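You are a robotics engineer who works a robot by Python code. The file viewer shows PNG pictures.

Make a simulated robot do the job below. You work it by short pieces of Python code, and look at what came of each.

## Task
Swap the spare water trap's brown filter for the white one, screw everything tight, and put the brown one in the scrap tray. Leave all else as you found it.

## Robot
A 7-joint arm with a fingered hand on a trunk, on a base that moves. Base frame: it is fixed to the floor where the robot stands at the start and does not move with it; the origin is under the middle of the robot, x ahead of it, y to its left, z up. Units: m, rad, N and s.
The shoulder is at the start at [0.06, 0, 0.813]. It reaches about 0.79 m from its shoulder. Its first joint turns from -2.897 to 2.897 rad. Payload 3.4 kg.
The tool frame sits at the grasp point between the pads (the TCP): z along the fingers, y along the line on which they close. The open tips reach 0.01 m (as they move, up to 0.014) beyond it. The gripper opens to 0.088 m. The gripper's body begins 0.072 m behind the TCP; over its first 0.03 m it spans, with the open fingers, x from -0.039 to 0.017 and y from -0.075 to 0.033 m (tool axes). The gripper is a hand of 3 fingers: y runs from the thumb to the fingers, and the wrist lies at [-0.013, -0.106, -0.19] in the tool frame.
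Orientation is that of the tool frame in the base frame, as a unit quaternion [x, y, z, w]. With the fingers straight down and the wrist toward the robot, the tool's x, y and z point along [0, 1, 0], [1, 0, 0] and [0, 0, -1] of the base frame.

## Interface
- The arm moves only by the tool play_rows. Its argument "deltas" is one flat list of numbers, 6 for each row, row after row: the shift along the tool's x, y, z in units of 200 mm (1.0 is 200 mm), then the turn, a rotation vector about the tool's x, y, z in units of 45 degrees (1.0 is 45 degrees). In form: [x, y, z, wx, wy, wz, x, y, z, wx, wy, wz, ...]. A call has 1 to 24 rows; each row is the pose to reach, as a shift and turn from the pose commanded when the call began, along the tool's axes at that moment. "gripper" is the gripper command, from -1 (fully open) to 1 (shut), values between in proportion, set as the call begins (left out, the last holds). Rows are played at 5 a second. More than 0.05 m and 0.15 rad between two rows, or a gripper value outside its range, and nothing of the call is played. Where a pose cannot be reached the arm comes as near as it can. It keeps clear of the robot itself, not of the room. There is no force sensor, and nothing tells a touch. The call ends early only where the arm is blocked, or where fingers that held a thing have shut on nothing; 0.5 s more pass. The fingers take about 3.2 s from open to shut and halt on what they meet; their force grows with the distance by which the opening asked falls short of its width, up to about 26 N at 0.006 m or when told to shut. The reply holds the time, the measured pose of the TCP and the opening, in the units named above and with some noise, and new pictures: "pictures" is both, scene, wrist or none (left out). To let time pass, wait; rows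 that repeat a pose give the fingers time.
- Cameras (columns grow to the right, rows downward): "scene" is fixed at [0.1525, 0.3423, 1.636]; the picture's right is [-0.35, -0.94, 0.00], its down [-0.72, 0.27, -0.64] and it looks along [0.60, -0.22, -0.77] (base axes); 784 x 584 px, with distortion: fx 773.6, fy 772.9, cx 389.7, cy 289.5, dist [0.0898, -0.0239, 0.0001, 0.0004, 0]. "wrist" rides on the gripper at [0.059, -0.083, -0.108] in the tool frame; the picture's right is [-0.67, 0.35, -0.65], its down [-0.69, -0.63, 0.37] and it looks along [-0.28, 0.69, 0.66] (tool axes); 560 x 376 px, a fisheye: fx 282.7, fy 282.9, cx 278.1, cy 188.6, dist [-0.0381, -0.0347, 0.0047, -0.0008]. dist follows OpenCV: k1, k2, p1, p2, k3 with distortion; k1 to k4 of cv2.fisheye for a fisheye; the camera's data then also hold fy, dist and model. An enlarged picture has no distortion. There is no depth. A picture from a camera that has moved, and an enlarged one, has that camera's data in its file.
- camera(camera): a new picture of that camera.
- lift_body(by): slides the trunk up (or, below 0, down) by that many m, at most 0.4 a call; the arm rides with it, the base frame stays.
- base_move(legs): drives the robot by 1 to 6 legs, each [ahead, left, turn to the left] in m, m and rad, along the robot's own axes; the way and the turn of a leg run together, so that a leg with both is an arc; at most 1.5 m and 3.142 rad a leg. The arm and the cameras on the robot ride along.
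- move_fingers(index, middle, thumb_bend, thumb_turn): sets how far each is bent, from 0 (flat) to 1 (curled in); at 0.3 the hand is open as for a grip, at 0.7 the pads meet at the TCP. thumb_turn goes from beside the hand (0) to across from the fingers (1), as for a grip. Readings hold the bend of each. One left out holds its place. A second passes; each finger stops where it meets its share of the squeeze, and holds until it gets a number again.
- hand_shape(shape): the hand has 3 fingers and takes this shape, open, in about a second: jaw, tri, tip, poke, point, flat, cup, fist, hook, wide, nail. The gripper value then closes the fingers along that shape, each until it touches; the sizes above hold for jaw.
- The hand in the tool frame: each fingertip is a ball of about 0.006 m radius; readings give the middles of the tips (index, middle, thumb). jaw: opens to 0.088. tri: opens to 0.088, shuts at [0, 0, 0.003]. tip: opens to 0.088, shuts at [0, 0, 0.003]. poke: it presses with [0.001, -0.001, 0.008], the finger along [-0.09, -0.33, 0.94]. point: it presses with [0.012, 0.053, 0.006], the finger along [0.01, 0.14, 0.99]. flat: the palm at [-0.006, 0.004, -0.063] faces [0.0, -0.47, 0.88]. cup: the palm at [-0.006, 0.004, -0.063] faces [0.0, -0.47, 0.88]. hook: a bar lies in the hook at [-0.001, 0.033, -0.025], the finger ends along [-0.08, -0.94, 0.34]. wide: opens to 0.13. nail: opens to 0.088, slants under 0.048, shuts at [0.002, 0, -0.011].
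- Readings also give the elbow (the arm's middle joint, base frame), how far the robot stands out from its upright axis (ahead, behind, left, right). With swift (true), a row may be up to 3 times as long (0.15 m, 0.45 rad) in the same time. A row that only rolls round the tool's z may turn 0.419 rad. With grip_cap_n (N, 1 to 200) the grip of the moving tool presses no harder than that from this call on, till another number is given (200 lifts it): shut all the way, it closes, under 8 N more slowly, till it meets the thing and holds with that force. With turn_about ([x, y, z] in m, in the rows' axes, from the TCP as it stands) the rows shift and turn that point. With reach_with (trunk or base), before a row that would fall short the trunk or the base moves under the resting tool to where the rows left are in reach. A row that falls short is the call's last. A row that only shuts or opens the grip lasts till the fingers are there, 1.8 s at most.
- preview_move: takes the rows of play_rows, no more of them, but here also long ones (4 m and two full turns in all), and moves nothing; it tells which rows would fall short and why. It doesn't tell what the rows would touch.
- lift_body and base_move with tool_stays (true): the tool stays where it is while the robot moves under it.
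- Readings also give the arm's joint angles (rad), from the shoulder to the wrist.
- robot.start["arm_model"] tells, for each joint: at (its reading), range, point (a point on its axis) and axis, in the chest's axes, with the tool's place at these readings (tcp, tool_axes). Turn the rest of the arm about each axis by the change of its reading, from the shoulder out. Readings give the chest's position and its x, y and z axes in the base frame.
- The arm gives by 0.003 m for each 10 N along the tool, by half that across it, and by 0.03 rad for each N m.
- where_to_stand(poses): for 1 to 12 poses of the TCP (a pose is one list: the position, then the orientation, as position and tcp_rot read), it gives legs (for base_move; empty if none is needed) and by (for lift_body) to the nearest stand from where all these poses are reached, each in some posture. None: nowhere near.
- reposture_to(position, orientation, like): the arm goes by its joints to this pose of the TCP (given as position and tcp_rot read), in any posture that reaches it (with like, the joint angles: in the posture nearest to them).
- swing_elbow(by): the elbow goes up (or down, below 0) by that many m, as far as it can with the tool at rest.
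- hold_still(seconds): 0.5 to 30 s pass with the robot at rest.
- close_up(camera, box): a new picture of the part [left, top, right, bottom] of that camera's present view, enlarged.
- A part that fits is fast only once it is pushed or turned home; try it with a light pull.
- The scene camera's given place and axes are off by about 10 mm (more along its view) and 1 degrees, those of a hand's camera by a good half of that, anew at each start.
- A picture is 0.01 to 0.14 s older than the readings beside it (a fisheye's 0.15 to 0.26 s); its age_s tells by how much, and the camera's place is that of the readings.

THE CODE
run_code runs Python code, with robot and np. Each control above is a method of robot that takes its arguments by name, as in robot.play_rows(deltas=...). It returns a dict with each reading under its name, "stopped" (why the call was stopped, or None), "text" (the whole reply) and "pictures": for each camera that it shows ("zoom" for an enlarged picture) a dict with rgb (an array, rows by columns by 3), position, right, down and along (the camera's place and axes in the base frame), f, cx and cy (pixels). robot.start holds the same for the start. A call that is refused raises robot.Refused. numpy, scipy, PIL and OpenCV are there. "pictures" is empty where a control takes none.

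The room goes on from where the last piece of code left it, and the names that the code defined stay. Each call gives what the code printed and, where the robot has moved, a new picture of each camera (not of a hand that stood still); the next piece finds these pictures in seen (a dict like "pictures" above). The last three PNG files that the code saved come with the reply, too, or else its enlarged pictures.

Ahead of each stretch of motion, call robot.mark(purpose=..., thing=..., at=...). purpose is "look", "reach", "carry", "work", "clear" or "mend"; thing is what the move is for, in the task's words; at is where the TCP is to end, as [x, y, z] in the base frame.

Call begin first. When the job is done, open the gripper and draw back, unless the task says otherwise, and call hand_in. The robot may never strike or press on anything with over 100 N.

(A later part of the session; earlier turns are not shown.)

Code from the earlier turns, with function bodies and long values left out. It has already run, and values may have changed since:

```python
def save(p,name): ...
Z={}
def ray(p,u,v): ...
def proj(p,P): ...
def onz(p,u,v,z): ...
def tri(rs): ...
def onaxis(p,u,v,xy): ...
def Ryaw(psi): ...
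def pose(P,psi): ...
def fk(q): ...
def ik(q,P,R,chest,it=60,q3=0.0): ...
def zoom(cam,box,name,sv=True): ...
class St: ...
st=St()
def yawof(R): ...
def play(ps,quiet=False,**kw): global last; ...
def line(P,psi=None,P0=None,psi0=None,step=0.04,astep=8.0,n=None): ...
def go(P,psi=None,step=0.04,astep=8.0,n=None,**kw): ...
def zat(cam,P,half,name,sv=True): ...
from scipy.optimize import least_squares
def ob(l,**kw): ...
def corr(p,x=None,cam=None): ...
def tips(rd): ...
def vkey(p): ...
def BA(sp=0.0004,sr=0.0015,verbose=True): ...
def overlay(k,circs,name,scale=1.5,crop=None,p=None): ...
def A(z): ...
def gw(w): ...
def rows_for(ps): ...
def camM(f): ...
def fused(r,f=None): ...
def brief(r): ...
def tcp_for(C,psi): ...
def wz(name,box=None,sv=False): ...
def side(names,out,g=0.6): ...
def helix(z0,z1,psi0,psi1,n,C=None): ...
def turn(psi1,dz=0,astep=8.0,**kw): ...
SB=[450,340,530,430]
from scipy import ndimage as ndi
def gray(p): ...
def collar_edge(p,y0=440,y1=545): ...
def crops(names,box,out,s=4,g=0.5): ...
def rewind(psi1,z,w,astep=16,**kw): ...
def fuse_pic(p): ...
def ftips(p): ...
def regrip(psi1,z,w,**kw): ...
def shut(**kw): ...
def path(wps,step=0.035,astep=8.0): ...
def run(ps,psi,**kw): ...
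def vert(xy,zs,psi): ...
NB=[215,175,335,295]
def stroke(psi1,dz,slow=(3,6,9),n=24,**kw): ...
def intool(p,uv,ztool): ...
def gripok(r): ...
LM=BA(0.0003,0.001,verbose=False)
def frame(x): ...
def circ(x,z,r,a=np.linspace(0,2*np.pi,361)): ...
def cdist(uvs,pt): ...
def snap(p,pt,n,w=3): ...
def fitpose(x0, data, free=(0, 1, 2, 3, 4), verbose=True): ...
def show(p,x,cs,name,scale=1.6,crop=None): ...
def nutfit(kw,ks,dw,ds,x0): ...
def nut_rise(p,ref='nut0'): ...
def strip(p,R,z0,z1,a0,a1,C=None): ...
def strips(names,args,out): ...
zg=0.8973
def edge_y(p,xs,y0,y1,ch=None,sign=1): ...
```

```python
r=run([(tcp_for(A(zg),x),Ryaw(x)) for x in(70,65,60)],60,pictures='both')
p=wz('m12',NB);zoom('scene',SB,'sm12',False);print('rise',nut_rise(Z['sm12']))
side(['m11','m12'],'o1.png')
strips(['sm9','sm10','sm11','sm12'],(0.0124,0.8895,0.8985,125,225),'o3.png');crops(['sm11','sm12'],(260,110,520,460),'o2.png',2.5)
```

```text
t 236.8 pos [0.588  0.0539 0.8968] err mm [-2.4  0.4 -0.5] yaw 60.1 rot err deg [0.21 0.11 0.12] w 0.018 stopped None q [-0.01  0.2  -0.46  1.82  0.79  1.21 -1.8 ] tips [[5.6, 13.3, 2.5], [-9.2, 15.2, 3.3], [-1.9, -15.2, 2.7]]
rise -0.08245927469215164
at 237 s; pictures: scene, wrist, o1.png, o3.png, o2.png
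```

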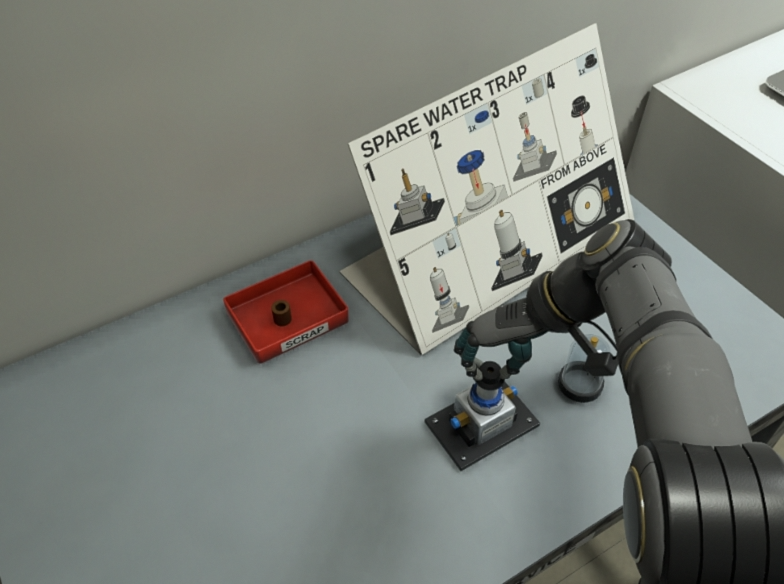

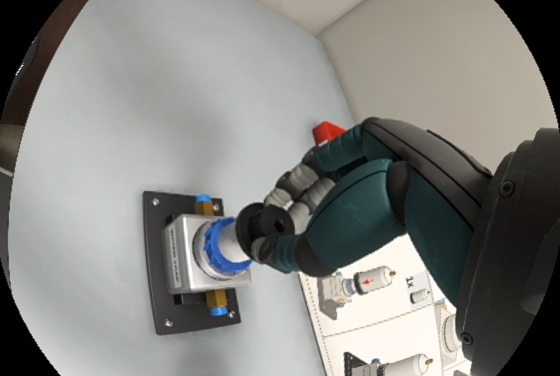

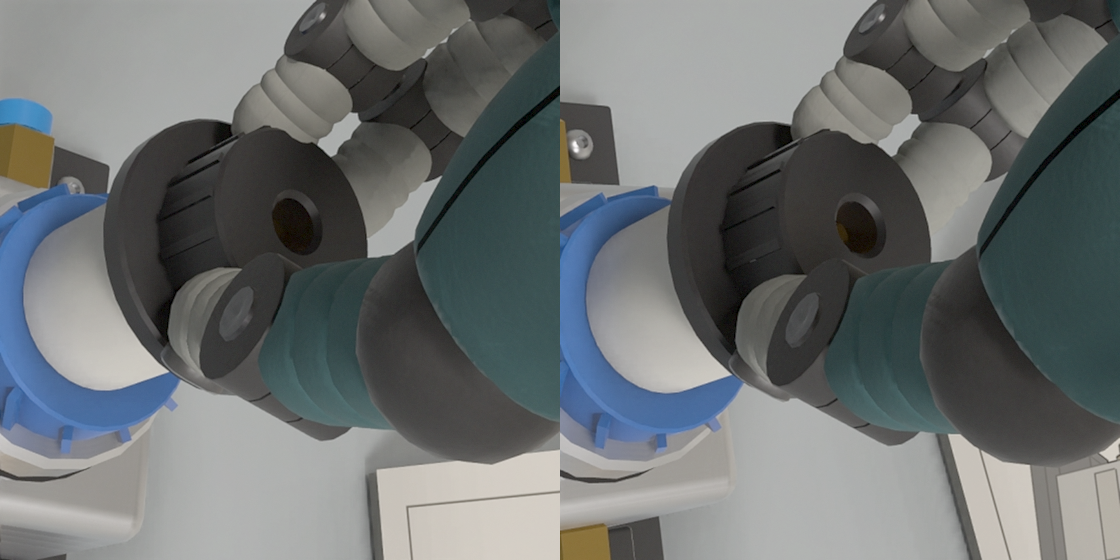

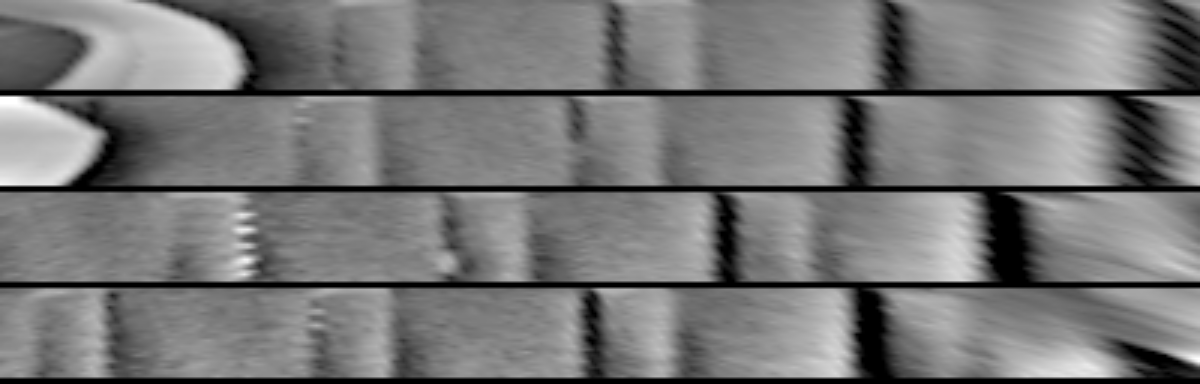

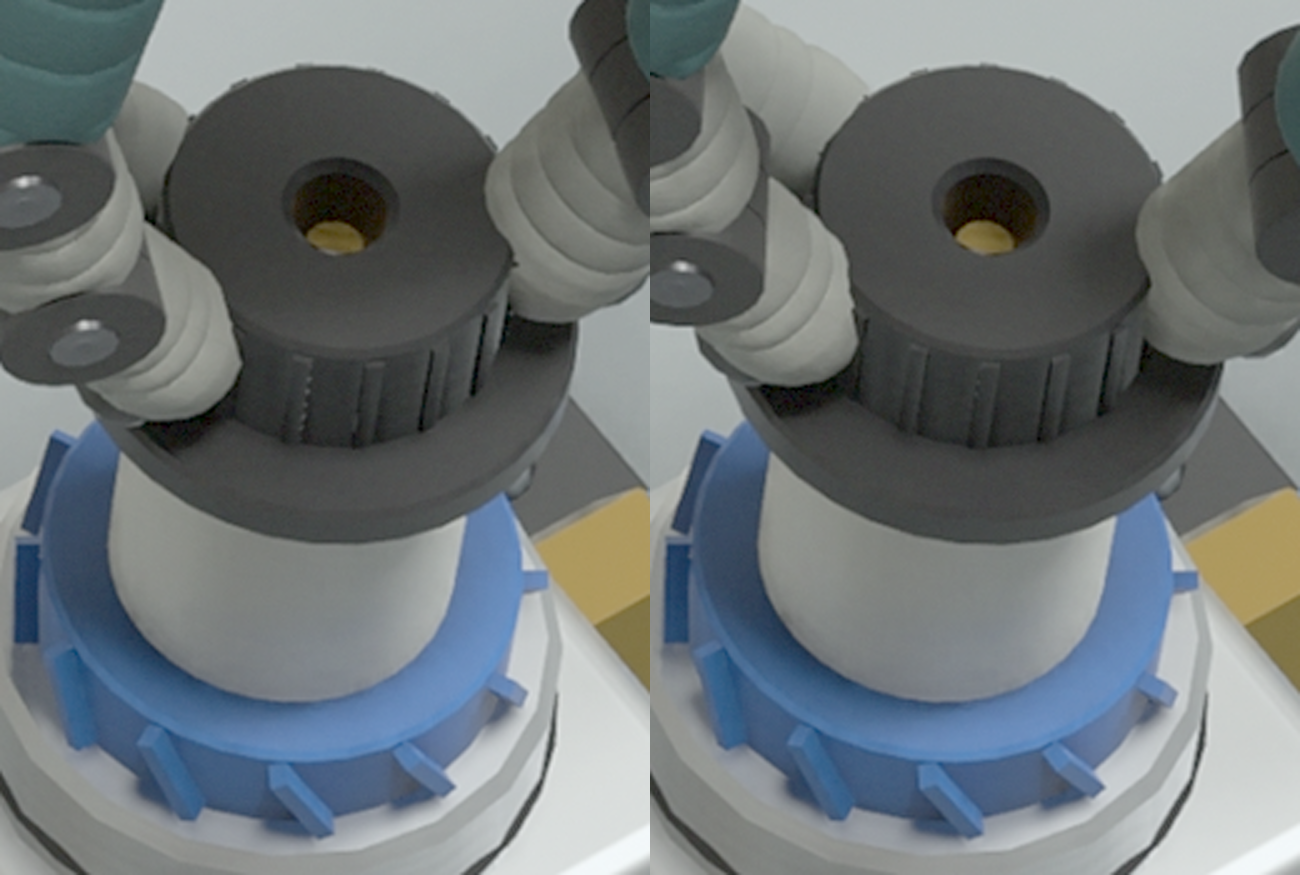

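```python
r=run([(tcp_for(A(zg),x),Ryaw(x)) for x in(56,52,48)],48,pictures='both')
p=wz('m13',NB);zoom('scene',SB,'sm13',False);print('rise',nut_rise(Z['sm13']))
side(['m12','m13'],'o1.png')
strips(['sm11','sm12','sm13'],(0.0124,0.8895,0.8985,125,225),'o3.png')
```

```text
t 238.0 pos [0.5886 0.0541 0.8973] err mm [-1.9  0.4 -0. ] yaw 48.3 rot err deg [0.47 0.1  0.35] w 0.018 stopped None q [-0.04  0.11 -0.46  1.91  0.79  1.06 -1.63] tips [[5.6, 13.3, 2.5], [-9.2, 15.2, 3.3], [-0.7, -14.7, 2.5]]
rise -0.0966716931378825
at 238 s; pictures: scene, wrist, o1.png, o3.png
```

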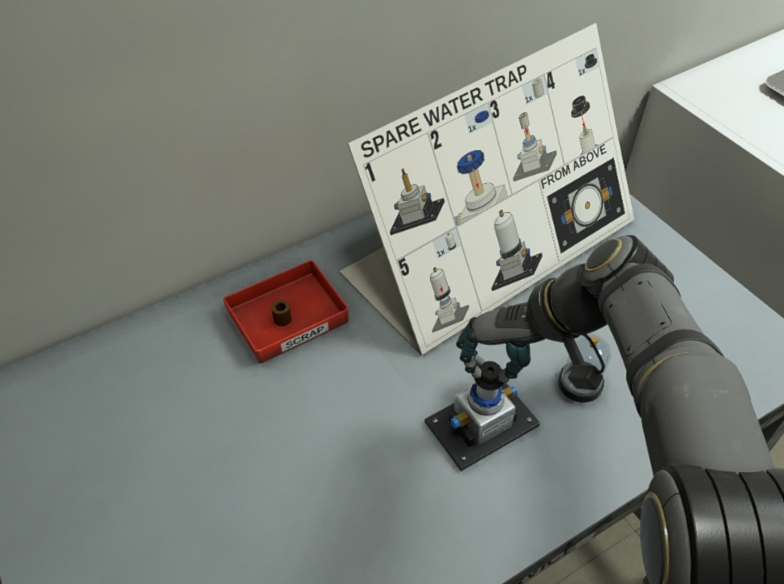

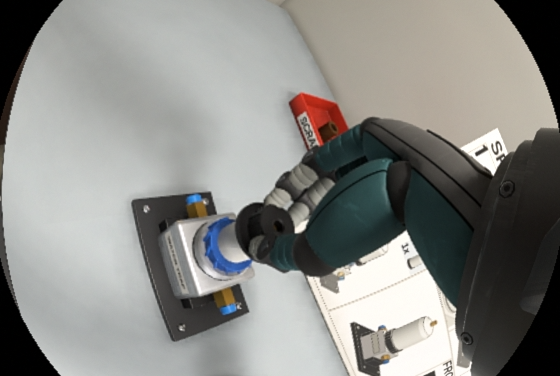

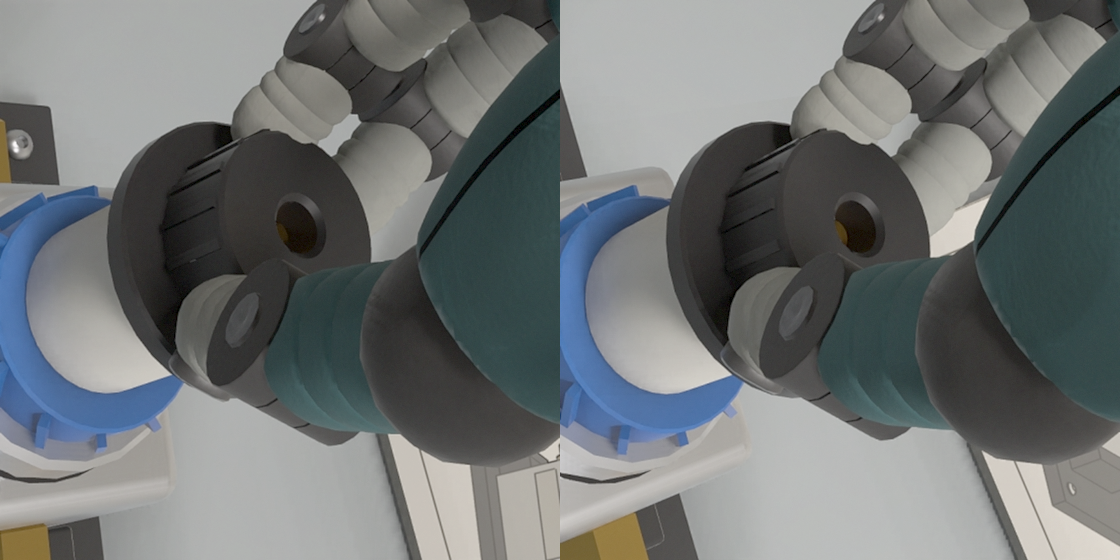

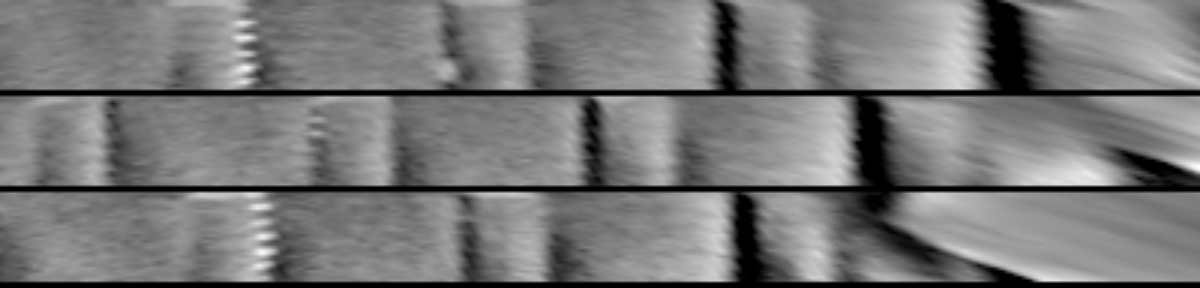

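```python
robot.mark(purpose='clear',thing="black nut",at=list(A(0.925)))
r=play([(st.P.copy(),st.R.copy())],gripper=gw(0.040),pictures='wrist')
zoom('scene',SB,'sm14',False);strips(['sm12','sm13','sm14'],(0.0124,0.8895,0.8985,125,225),'o3.png');print('rise',nut_rise(Z['sm14']))
robot.mark(purpose='reach',thing="water trap's bowl",at=[0.5995,-0.09,0.835])
PB=np.array([0.5995,-0.0898])
ps=path([(A(0.92),49),([0.594,0.0,0.935],54),([0.599,-0.075,0.925],59),(np.r_[PB,0.90],60)],step=0.025)+vert(PB,[0.88,0.86,0.845,0.8345],60)
r=run(ps,60,gripper=gw(0.069),pictures='both')
p=wz('h0');fuse_pic(p);side(['bowl_down','h0','g5'],'o1.png');zoom('scene',SB,'sm15')
```

```text
t 239.4 pos [0.5891 0.0526 0.8977] err mm [-1.4 -1.1  0.4] yaw 48.0 rot err deg [ 0.37  0.07 -0.02] w 0.0398 stopped None q [-0.04  0.11 -0.46  1.91  0.78  1.05 -1.62] tips [[5.1, 25.8, 3.2], [-10.8, 26.4, 4.2], [-0.2, -27.5, 1.8]]
rise -0.0020560963927466454
t 242.3 pos [ 0.5992 -0.0915  0.8343] err mm [-0.3 -1.7 -0.2] yaw 59.9 rot err deg [ 0.01  0.19 -0.06] w 0.0693 stopped None q [ 0.3   0.62 -0.53  1.48  0.93  1.42 -2.11] tips [[4.8, 41.0, 2.4], [-7.9, 40.4, 2.9], [-0.3, -42.0, 1.6]]
at 242 s; pictures: scene, wrist, o3.png, o1.png, sm15.png
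```

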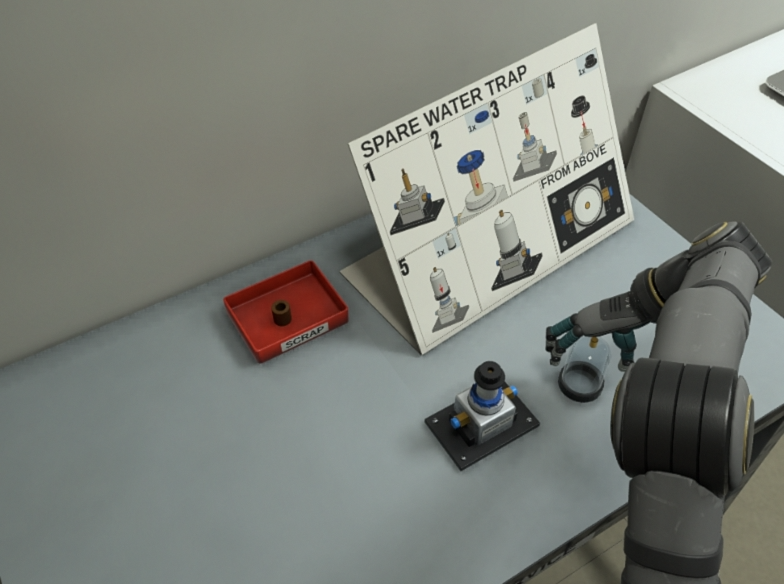

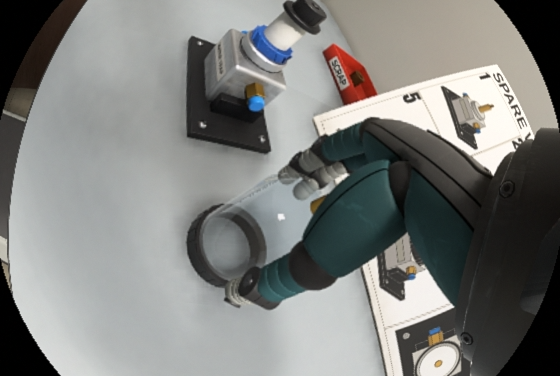

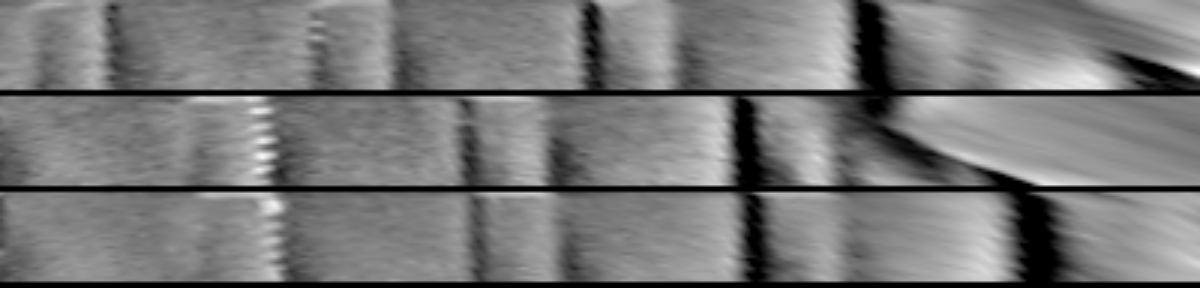

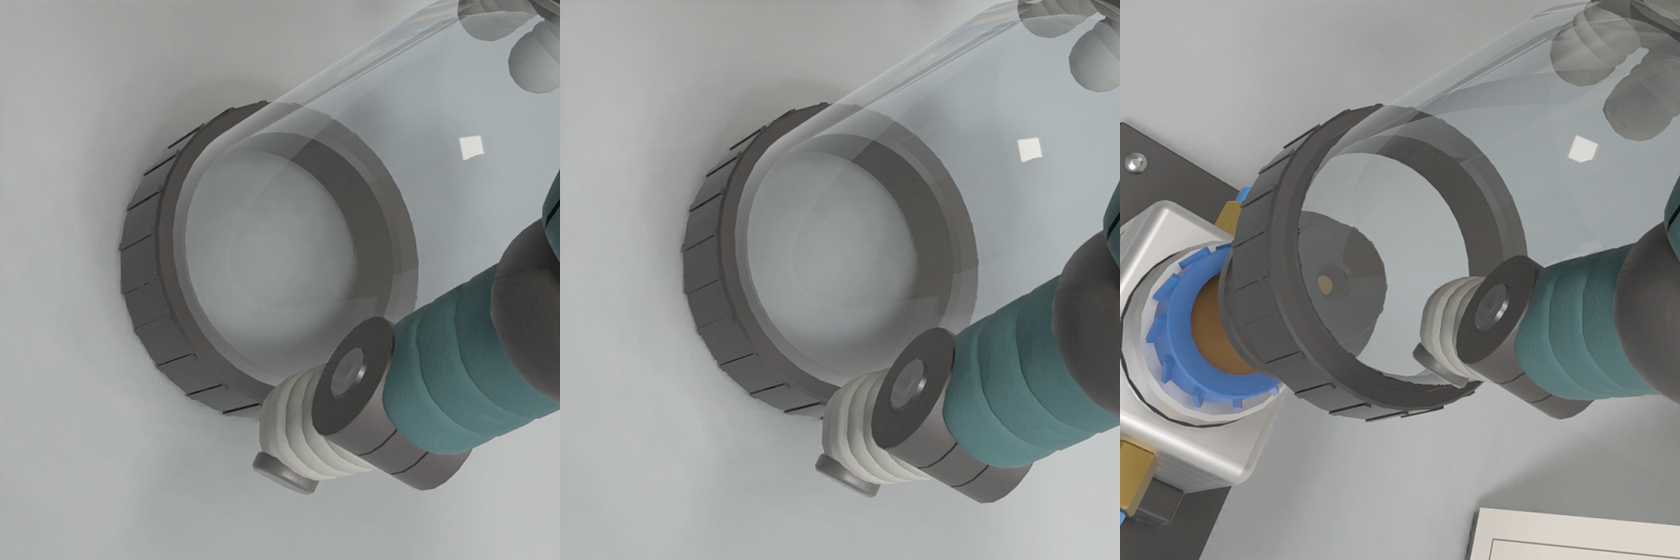

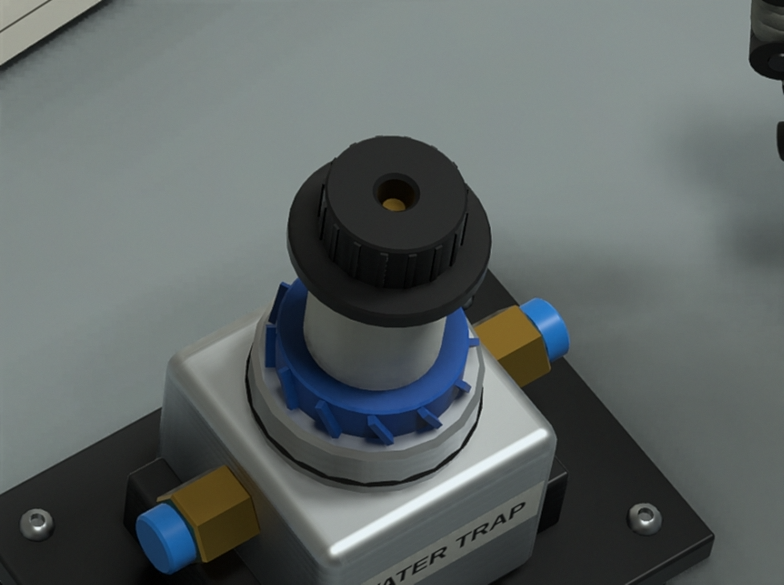

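```python
for k in ['sm13','sm14','sm15']:
    a=edge_y(Z[k],range(372,420),125,150,sign=-1)-edge_y(Z['nut0'],range(372,420),125,150,sign=-1)
    b=edge_y(Z[k],range(388,401),203,220,ch=1,sign=-1)-edge_y(Z['nut0'],range(388,401),203,220,ch=1,sign=-1)
    print(k,round(-np.median(a)/3.3,3),round(-a.mean()/3.3,3),round(-b.mean()/3.3,3),nut_rise(Z[k]))
strips(['nut0','sm15'],(0.0124,0.8895,0.8985,125,225),'o3.png')
p=wz('w12side',[235,0,335,90]);side(['w8side','w12side'],'o1.png');crops(['nut0','sm15'],(310,120,480,300),'o2.png',4)
```

```text
sm13 -0.125 -0.125 -0.154 -0.0966716931378825
sm14 -0.034 -0.04 -0.079 -0.0020560963927466454
sm15 -0.02 -0.026 -0.075 -0.002585374297008193
at 242 s; pictures: o3.png, o1.png, o2.png
```

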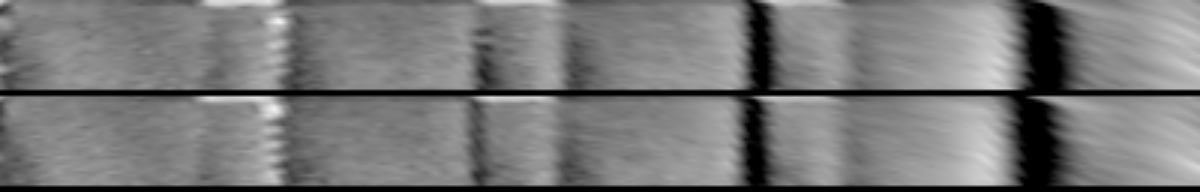

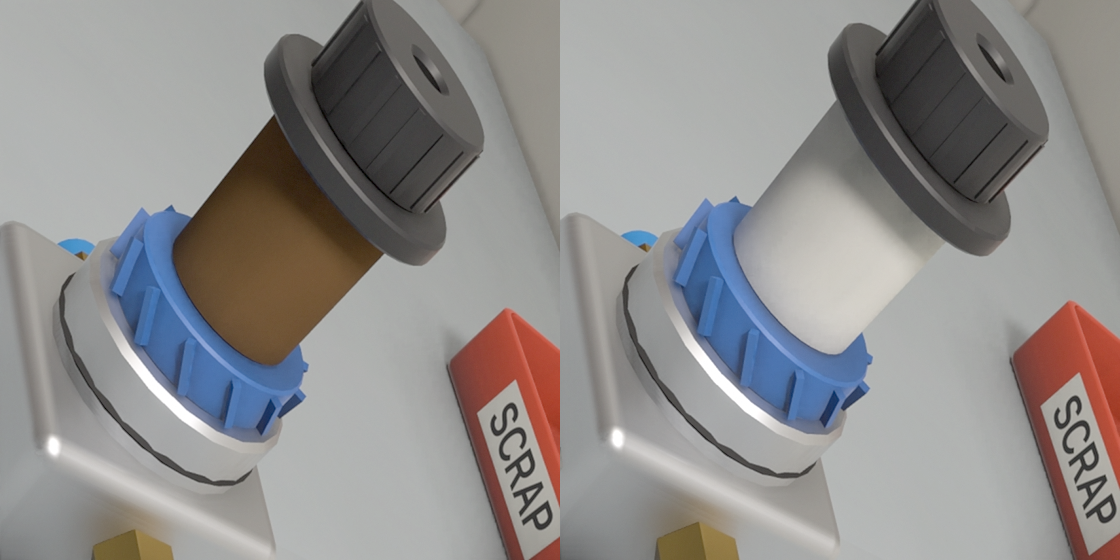

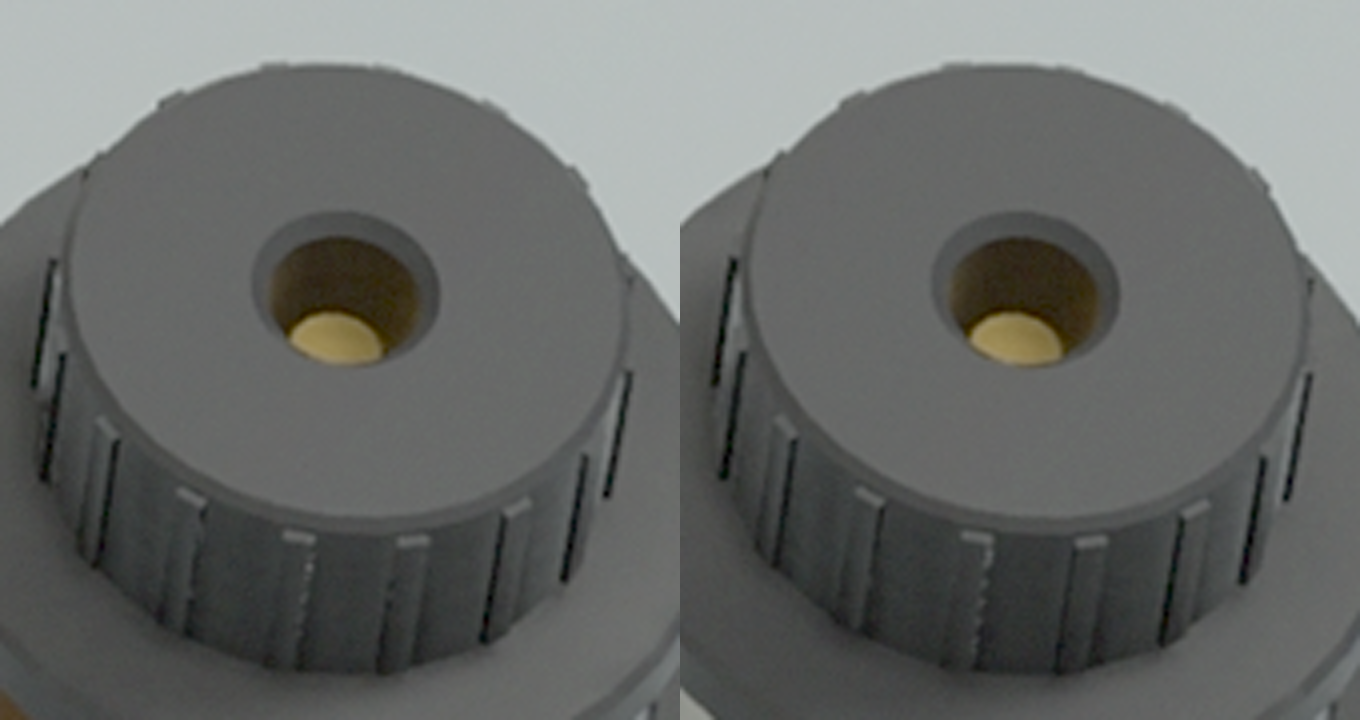

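```python
def reg(a,b,mask):
    ga=ndi.gaussian_filter(gray(a),1.0);gb=ndi.gaussian_filter(gray(b),1.0);yy,xx=np.nonzero(mask);cb=ndi.spline_filter(gb)
    f=lambda x:x[2]*ndi.map_coordinates(cb,[yy+x[1],xx+x[0]],order=3,prefilter=False)+x[3]-ga[yy,xx]
    return least_squares(f,[0.01,0.01,1,0],loss='soft_l1').x
yy,xx=np.mgrid[:585,:784]
M={'hole':np.hypot(xx-396,(yy-192)/0.83)<30,'outline':(np.hypot(xx-392,(yy-225)/0.9)<115)&(yy<235)&(np.hypot(xx-396,(yy-192)/0.83)>55),'knob':(np.hypot(xx-396,(yy-195)/0.83)<80)&(yy>225),
'port':(xx>125)&(xx<265)&(yy>455)&(yy<580),'port2':(xx>500)&(xx<580)&(yy>290)&(yy<380),'card':(xx<110)&(yy<75)}
for i in range(3):
    zoom('scene',SB,'tmp',False)
    print({k:reg(Z['nut0'],Z['tmp'],m)[:2].round(3) for k,m in M.items()})
for n in ['nut4','sm5','sm6','sm7','sm8','sm12','sm13','sm14']:
    print(n,round(nut_rise(Z[n]),3),{k:reg(Z['nut0'],Z[n],M[k])[:2].round(3) for k in('hole','card')})
print(np.diff(proj(corr(Z['nut0']),[A(0.9),A(0.899)]),axis=0))
```

```text
{'hole': array([0.031, 0.035]), 'outline': array([0.   , 0.083]), 'knob': array([-0.27 ,  0.099]), 'port': array([ 0.01 , -0.003]), 'port2': array([0.034, 0.042]), 'card': array([0.004, 0.   ])}
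{'hole': array([0.03 , 0.021]), 'outline': array([-0.   ,  0.086]), 'knob': array([-0.277,  0.101]), 'port': array([ 0.009, -0.007]), 'port2': array([0.04 , 0.043]), 'card': array([0.003, 0.   ])}
{'hole': array([0.021, 0.027]), 'outline': array([0.001, 0.086]), 'knob': array([-0.278,  0.106]), 'port': array([ 0.009, -0.006]), 'port2': array([0.043, 0.047]), 'card': array([0.003, 0.   ])}
nut4 10.395 {'hole': array([ 0.479, -1.974]), 'card': array([-0.006,  0.   ])}
sm5 0.798 {'hole': array([ 0.567, -2.443]), 'card': array([0.   , 0.025])}
sm6 0.001 {'hole': array([ 0.019, -0.066]), 'card': array([ 0.   , -0.034])}
sm7 -0.014 {'hole': array([-0.005,  0.021]), 'card': array([-0.205,  0.162])}
sm8 0.016 {'hole': array([-1.341, -1.297]), 'card': array([0.003, 0.   ])}
sm12 -0.082 {'hole': array([-0.054,  0.004]), 'card': array([0.004, 0.007])}
sm13 -0.097 {'hole': array([-0.009,  0.053]), 'card': array([0.017, 0.   ])}
sm14 -0.002 {'hole': array([-0.059, -0.033]), 'card': array([0.007, 0.006])}
[[-0.5508  3.2689]]
at 242 s; pictures: 312_zoom.png, 313_zoom.png, 314_zoom.png
```

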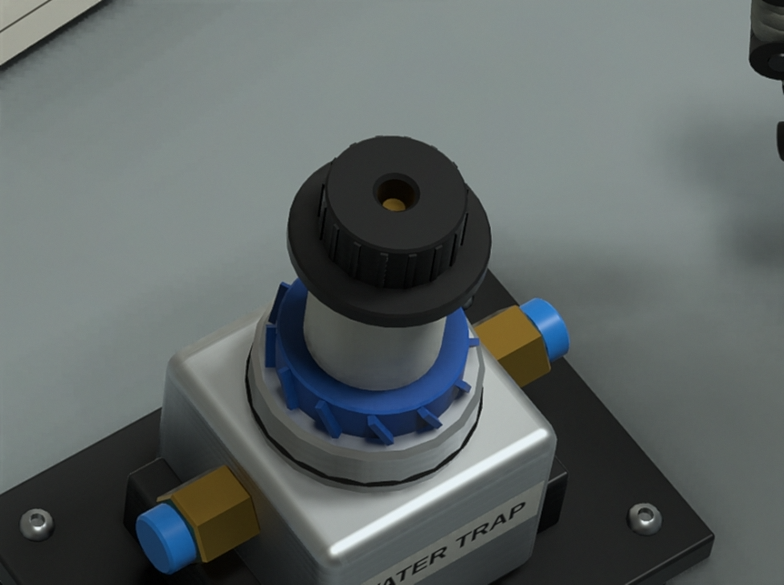

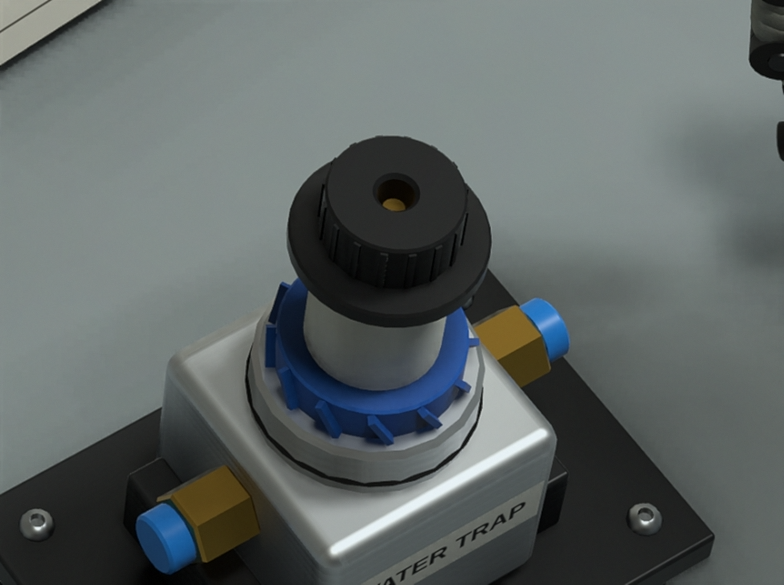

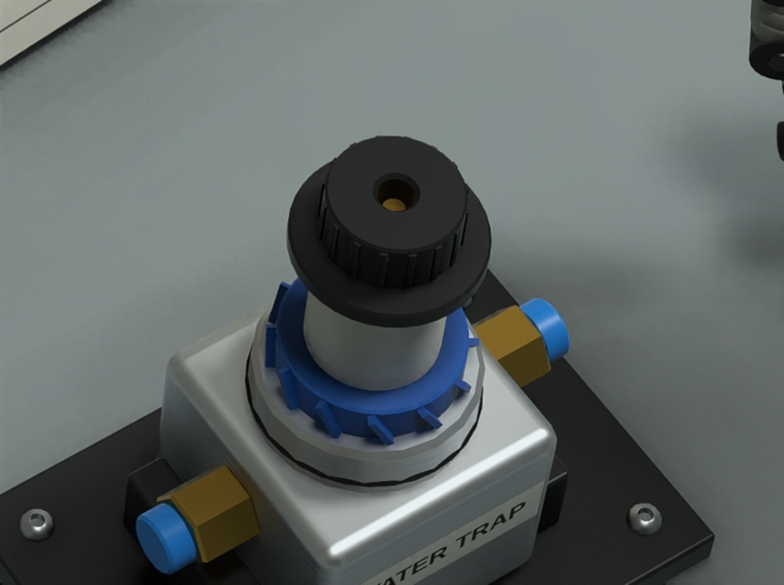

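```python
def zprof(p,R,z0,z1,a0,a1):
    p=corr(p);C=LM['nut'][:2];a=np.radians(np.arange(a0,a1,0.5));zs=np.arange(z0,z1,0.00002)
    P=np.stack(np.broadcast_arrays(C[0]+R*np.cos(a)[None],C[1]+R*np.sin(a)[None],zs[:,None]),-1).reshape(-1,3)
    uv=proj(p,P);return zs,ndi.map_coordinates(gray(p),[uv[:,1],uv[:,0]],order=1).reshape(len(zs),-1).mean(1)
def collar_top(k,guess):
    o=[]
    for a0,a1 in((150,165),(165,180),(180,195)):
        zs,g=zprof(Z[k],0.028,0.8495+guess,0.8555+guess,a0,a1);d=ndi.gaussian_filter1d(g,12,order=1);o.append(zs[np.argmax(d)])
    return np.array(o)
def collar_bot(k,guess):
    o=[]
    for a0,a1 in((170,185),(185,200)):
        zs,g=zprof(Z[k],0.028,0.8345+guess,0.8405+guess,a0,a1);d=-ndi.gaussian_filter1d(g,12,order=1);o.append(zs[np.argmax(d)])
    return np.array(o)
c0=collar_top('trap1',0);b0=collar_bot('trap1',0);print(c0,b0)
for k,g in(('sc2',0.0016),('sc3',0.0016),('sc4',0.0032)): print(k,(collar_top(k,g)-c0)*1000,(collar_bot(k,g)-b0)*1000)
strips(['trap1','sc2','sc4'],(0.028,0.8425,0.849,125,225),'o3.png')
for k in ['nut4','nut5','nut6','nut7','sm3','sm4','sm5','sm6','sm7','sm8','sm10','sm12','sm13','sm14','sm15']:
    o=[]
    for kk in ('nut0',k):
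        zs,g=zprof(Z[kk],0.0118,0.897,0.906,-32,-8);o.append(zs[np.argmax(ndi.gaussian_filter1d(g,12,order=1))])
    print(k,round((o[1]-o[0])*1000,2),end='; ')
```

```text
[0.8501 0.8503 0.8507] [0.8359 0.8362]
sc2 [1.64 1.64 1.66] [1.66 1.52]
sc3 [1.66 1.66 1.66] [1.66 1.52]
sc4 [3.26 3.3  3.28] [3.3  3.24]
nut4 0.62; nut5 1.46; nut6 2.22; nut7 3.16; sm3 3.96; sm4 3.16; sm5 0.78; sm6 -0.04; sm7 -0.04; sm8 -0.08; sm10 -0.08; sm12 -0.1; sm13 -0.1; sm14 -0.04; sm15 -0.02;
at 242 s; pictures: o3.png
```

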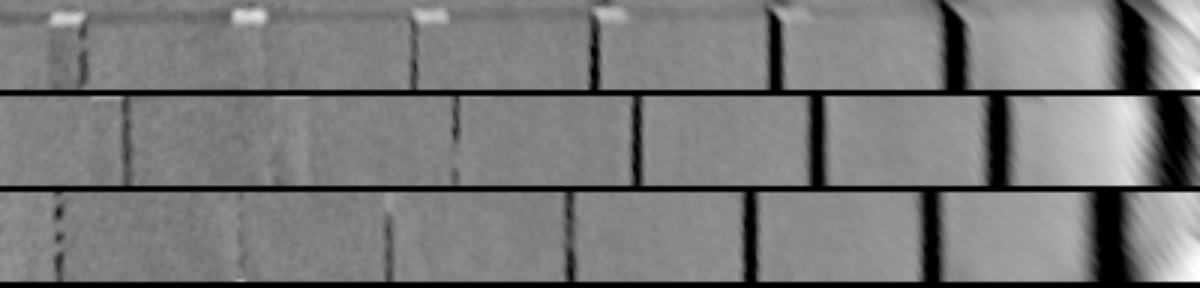

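```python
st.P=st.P+np.array([-0.0006,-0.0008,0.0])
r=shut(grip_cap_n=18)
p=wz('h1');fuse_pic(p)
OFF=np.array([-0.0007,0,0]);AXY=np.array([0.5908,0.0533])
if 0.035<r['width']<0.047:
    robot.mark(purpose='carry',thing="water trap's bowl back onto the trap",at=list(A(0.894)))
    ps=path([(np.r_[st.P[:2],0.865],60),([0.598,-0.078,0.93],66),([0.594,-0.01,0.972],82),(tcp_for(A(0.965),95),95)],step=0.03)
    t=robot.preview_move(deltas=rows_for(ps))['text'];print(t)
    r=run(ps,95,pictures='both')
p=wz('h2');fuse_pic(p);side(['h1','h2','g5'],'o1.png');zoom('scene',[440,315,540,420],'sh2')
```

```text
t 244.3 pos [ 0.5992 -0.0913  0.834 ] err mm [ 0.3 -0.7 -0.5] yaw 59.9 rot err deg [-0.04  0.22 -0.06] w 0.041 stopped None q [ 0.3   0.62 -0.53  1.48  0.93  1.42 -2.11] tips [[5.9, 27.4, 3.4], [-10.3, 28.2, 2.9], [-0.2, -28.2, 2.0]]
every row is in reach
fingertips at the last pose, as now bent (base frame): [[0.583, 0.08, 0.962], [0.598, 0.083, 0.962], [0.593, 0.026, 0.963]]
t 246.6 pos [0.5901 0.0535 0.9655] err mm [0.  0.2 0.5] yaw 94.8 rot err deg [ 0.03 -0.04 -0.19] w 0.0398 stopped None q [ 0.05  0.39 -0.41  1.34  0.71  1.77 -2.09] tips [[5.9, 27.4, 3.4], [-9.5, 27.2, 3.1], [-0.9, -28.9, 1.9]]
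at 247 s; pictures: scene, wrist, o1.png, sh2.png
```

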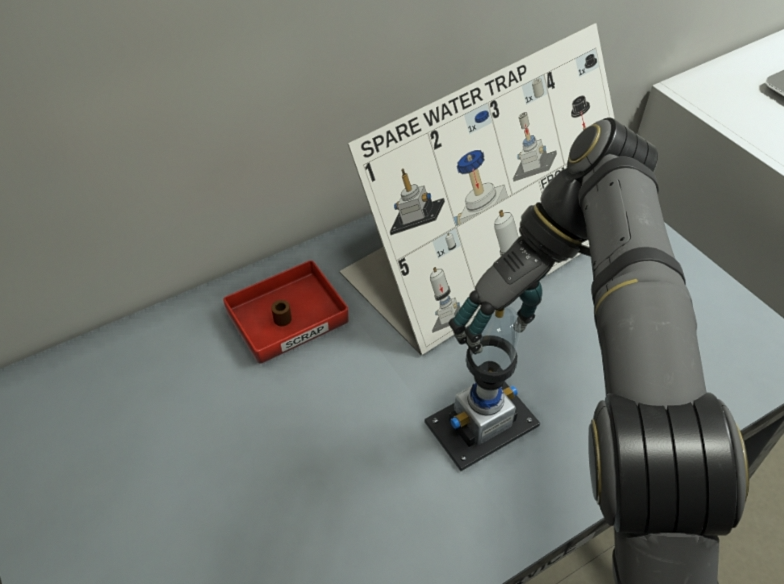

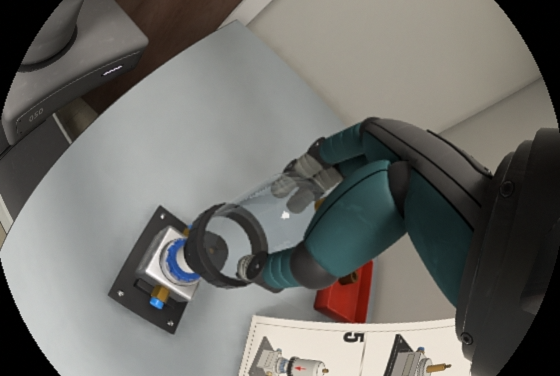

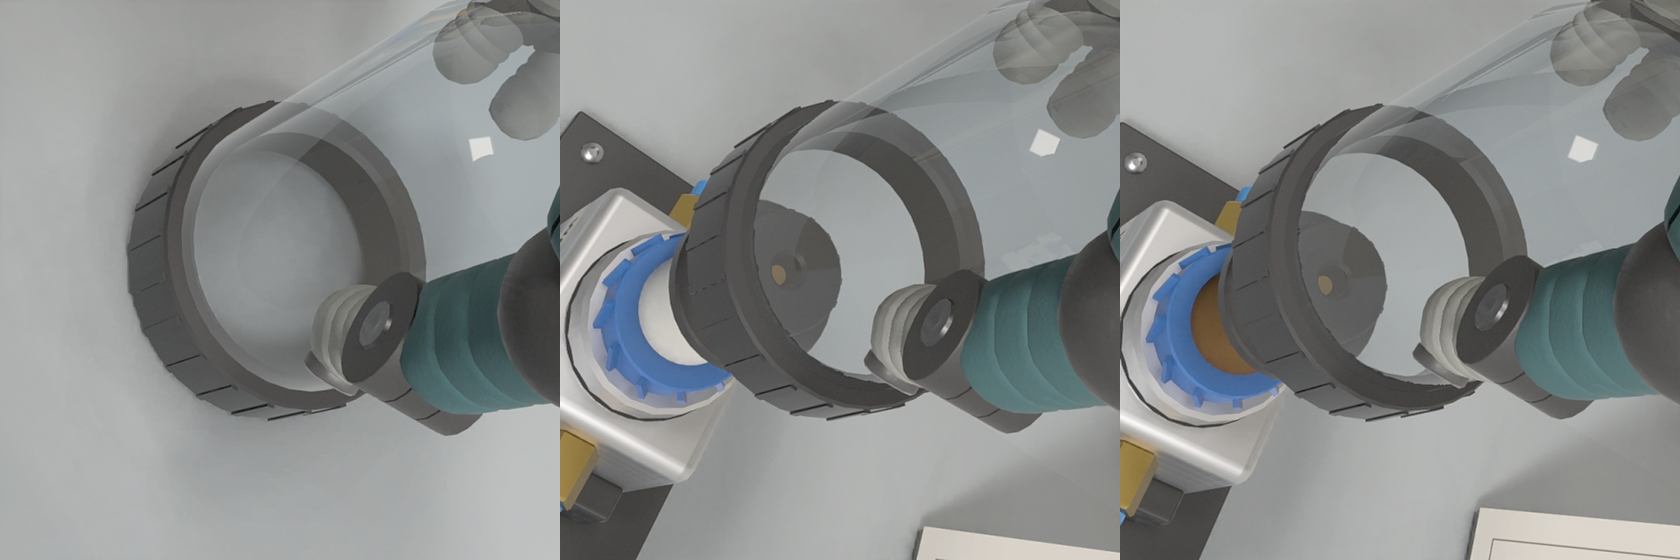

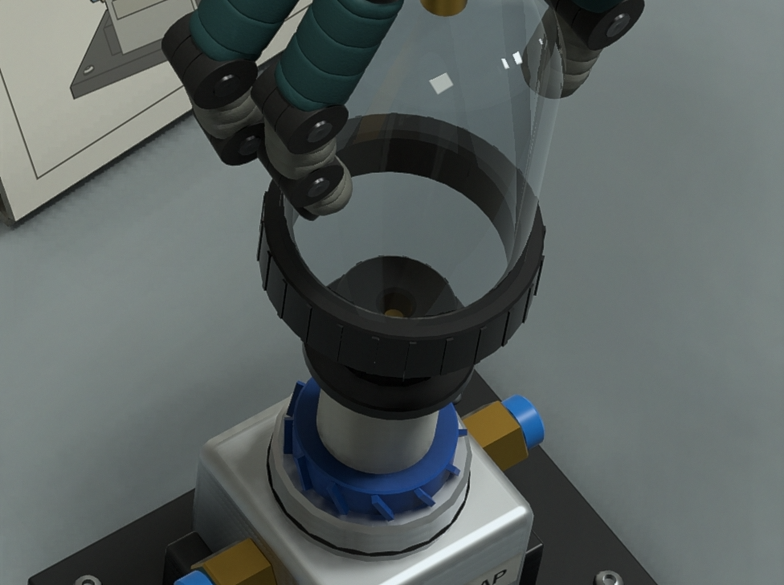

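```python
pw,psn=corr(Z['h2']),corr(Z['sh2'])
xb=fitpose([0.591,0.053,0.913,0,0],[(pw,0,0.028,[(128,262),(150,345),(200,400)]),(pw,0.0145,0.0277,[(425,250),(385,150),(300,103)]),(pw,0.0005,0.0225,[(365,265),(330,185),(260,150)]),
 (psn,0,0.028,[(400,378),(330,358),(480,361)]),(psn,0.0145,0.0277,[(400,114),(480,135),(545,235),(264,205)]),(psn,0.0005,0.0225,[(400,172),(470,195),(505,250)]),(psn,0.0835,0.0045,[(443,16)])])
print(pw['tR'].T@(xb[:3]-pw['tP']))
STEM=[(0.8995,0.004),(0.8995,0.012),(0.8565,0.0165)]
BC=[(0,0.028),(0.0145,0.0277),(0.0005,0.0225),(0.0835,0.0045)]
show(pw,xb,BC,'o1.png');show(psn,xb,BC,'o2.png',1.7,(200,0,600,560))
```

```text
pose [0.5922 0.0541 0.9126] tilt deg [-0.3   1.37] res [-1.2  0.5  0.4  3.4  1.4 -0.7 -0.7 -0.5  0.6  0.4  1.  -0.   1.4  1.9
 -2.5 -2.  -2.3 -1.2  1.3  0.1]
[-0.0021  0.0004  0.0529]
at 247 s; pictures: o1.png, o2.png
```

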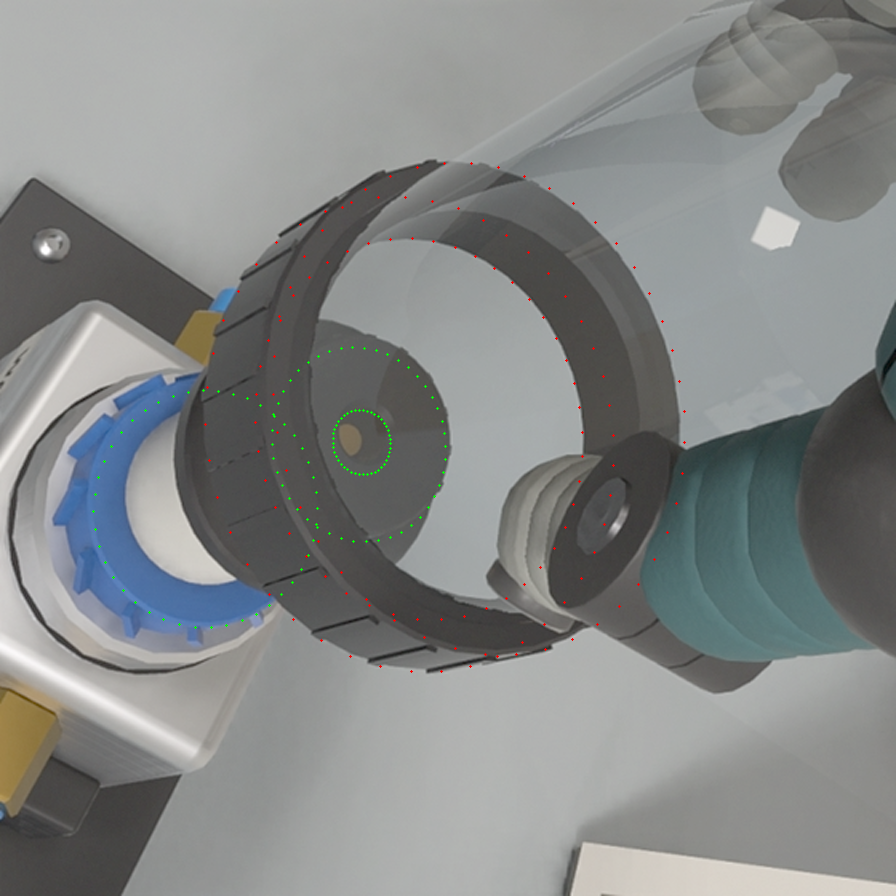

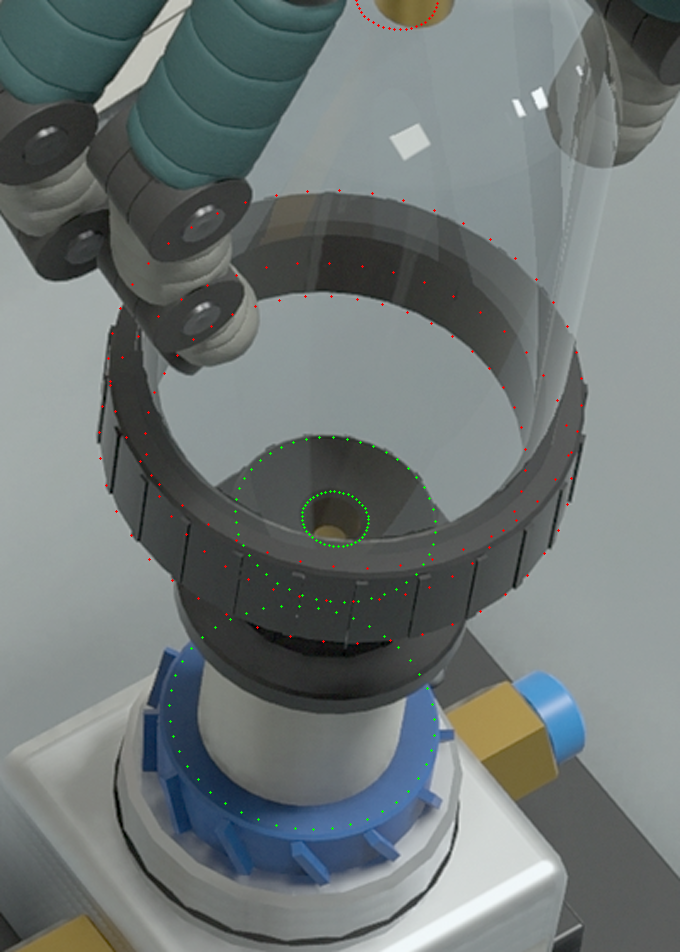

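```python
OFF=np.array([-0.002,0.0002,0])
ps=helix(0.965,0.906,95,134,7)
t=robot.preview_move(deltas=rows_for(ps))['text'];print(t)
r=run(ps,134,pictures='both')
p=wz('h3');fuse_pic(p);side(['h3','g4'],'o1.png');zoom('scene',SB,'sh3',False);side(['sc4','sh3'],'o2.png')
overlay('sh3',[(A(0.8533),0.028),(A(0.8533+0.0145),0.0275)],'o3.png',2,(180,150,580,540))
```

```text
every row is in reach
fingertips at the last pose, as now bent (base frame): [[0.567, 0.068, 0.903], [0.577, 0.078, 0.903], [0.61, 0.033, 0.904]]
t 248.5 pos [0.5911 0.0517 0.9064] err mm [ 1.6 -0.1  0.4] yaw 133.7 rot err deg [ 0.2   0.25 -0.32] w 0.0403 stopped None q [ 0.04  0.63 -0.34  1.17  0.49  1.96 -2.66] tips [[5.9, 27.4, 3.4], [-9.5, 27.2, 3.1], [-0.9, -28.9, 1.5]]
at 249 s; pictures: scene, wrist, o1.png, o2.png, o3.png
```

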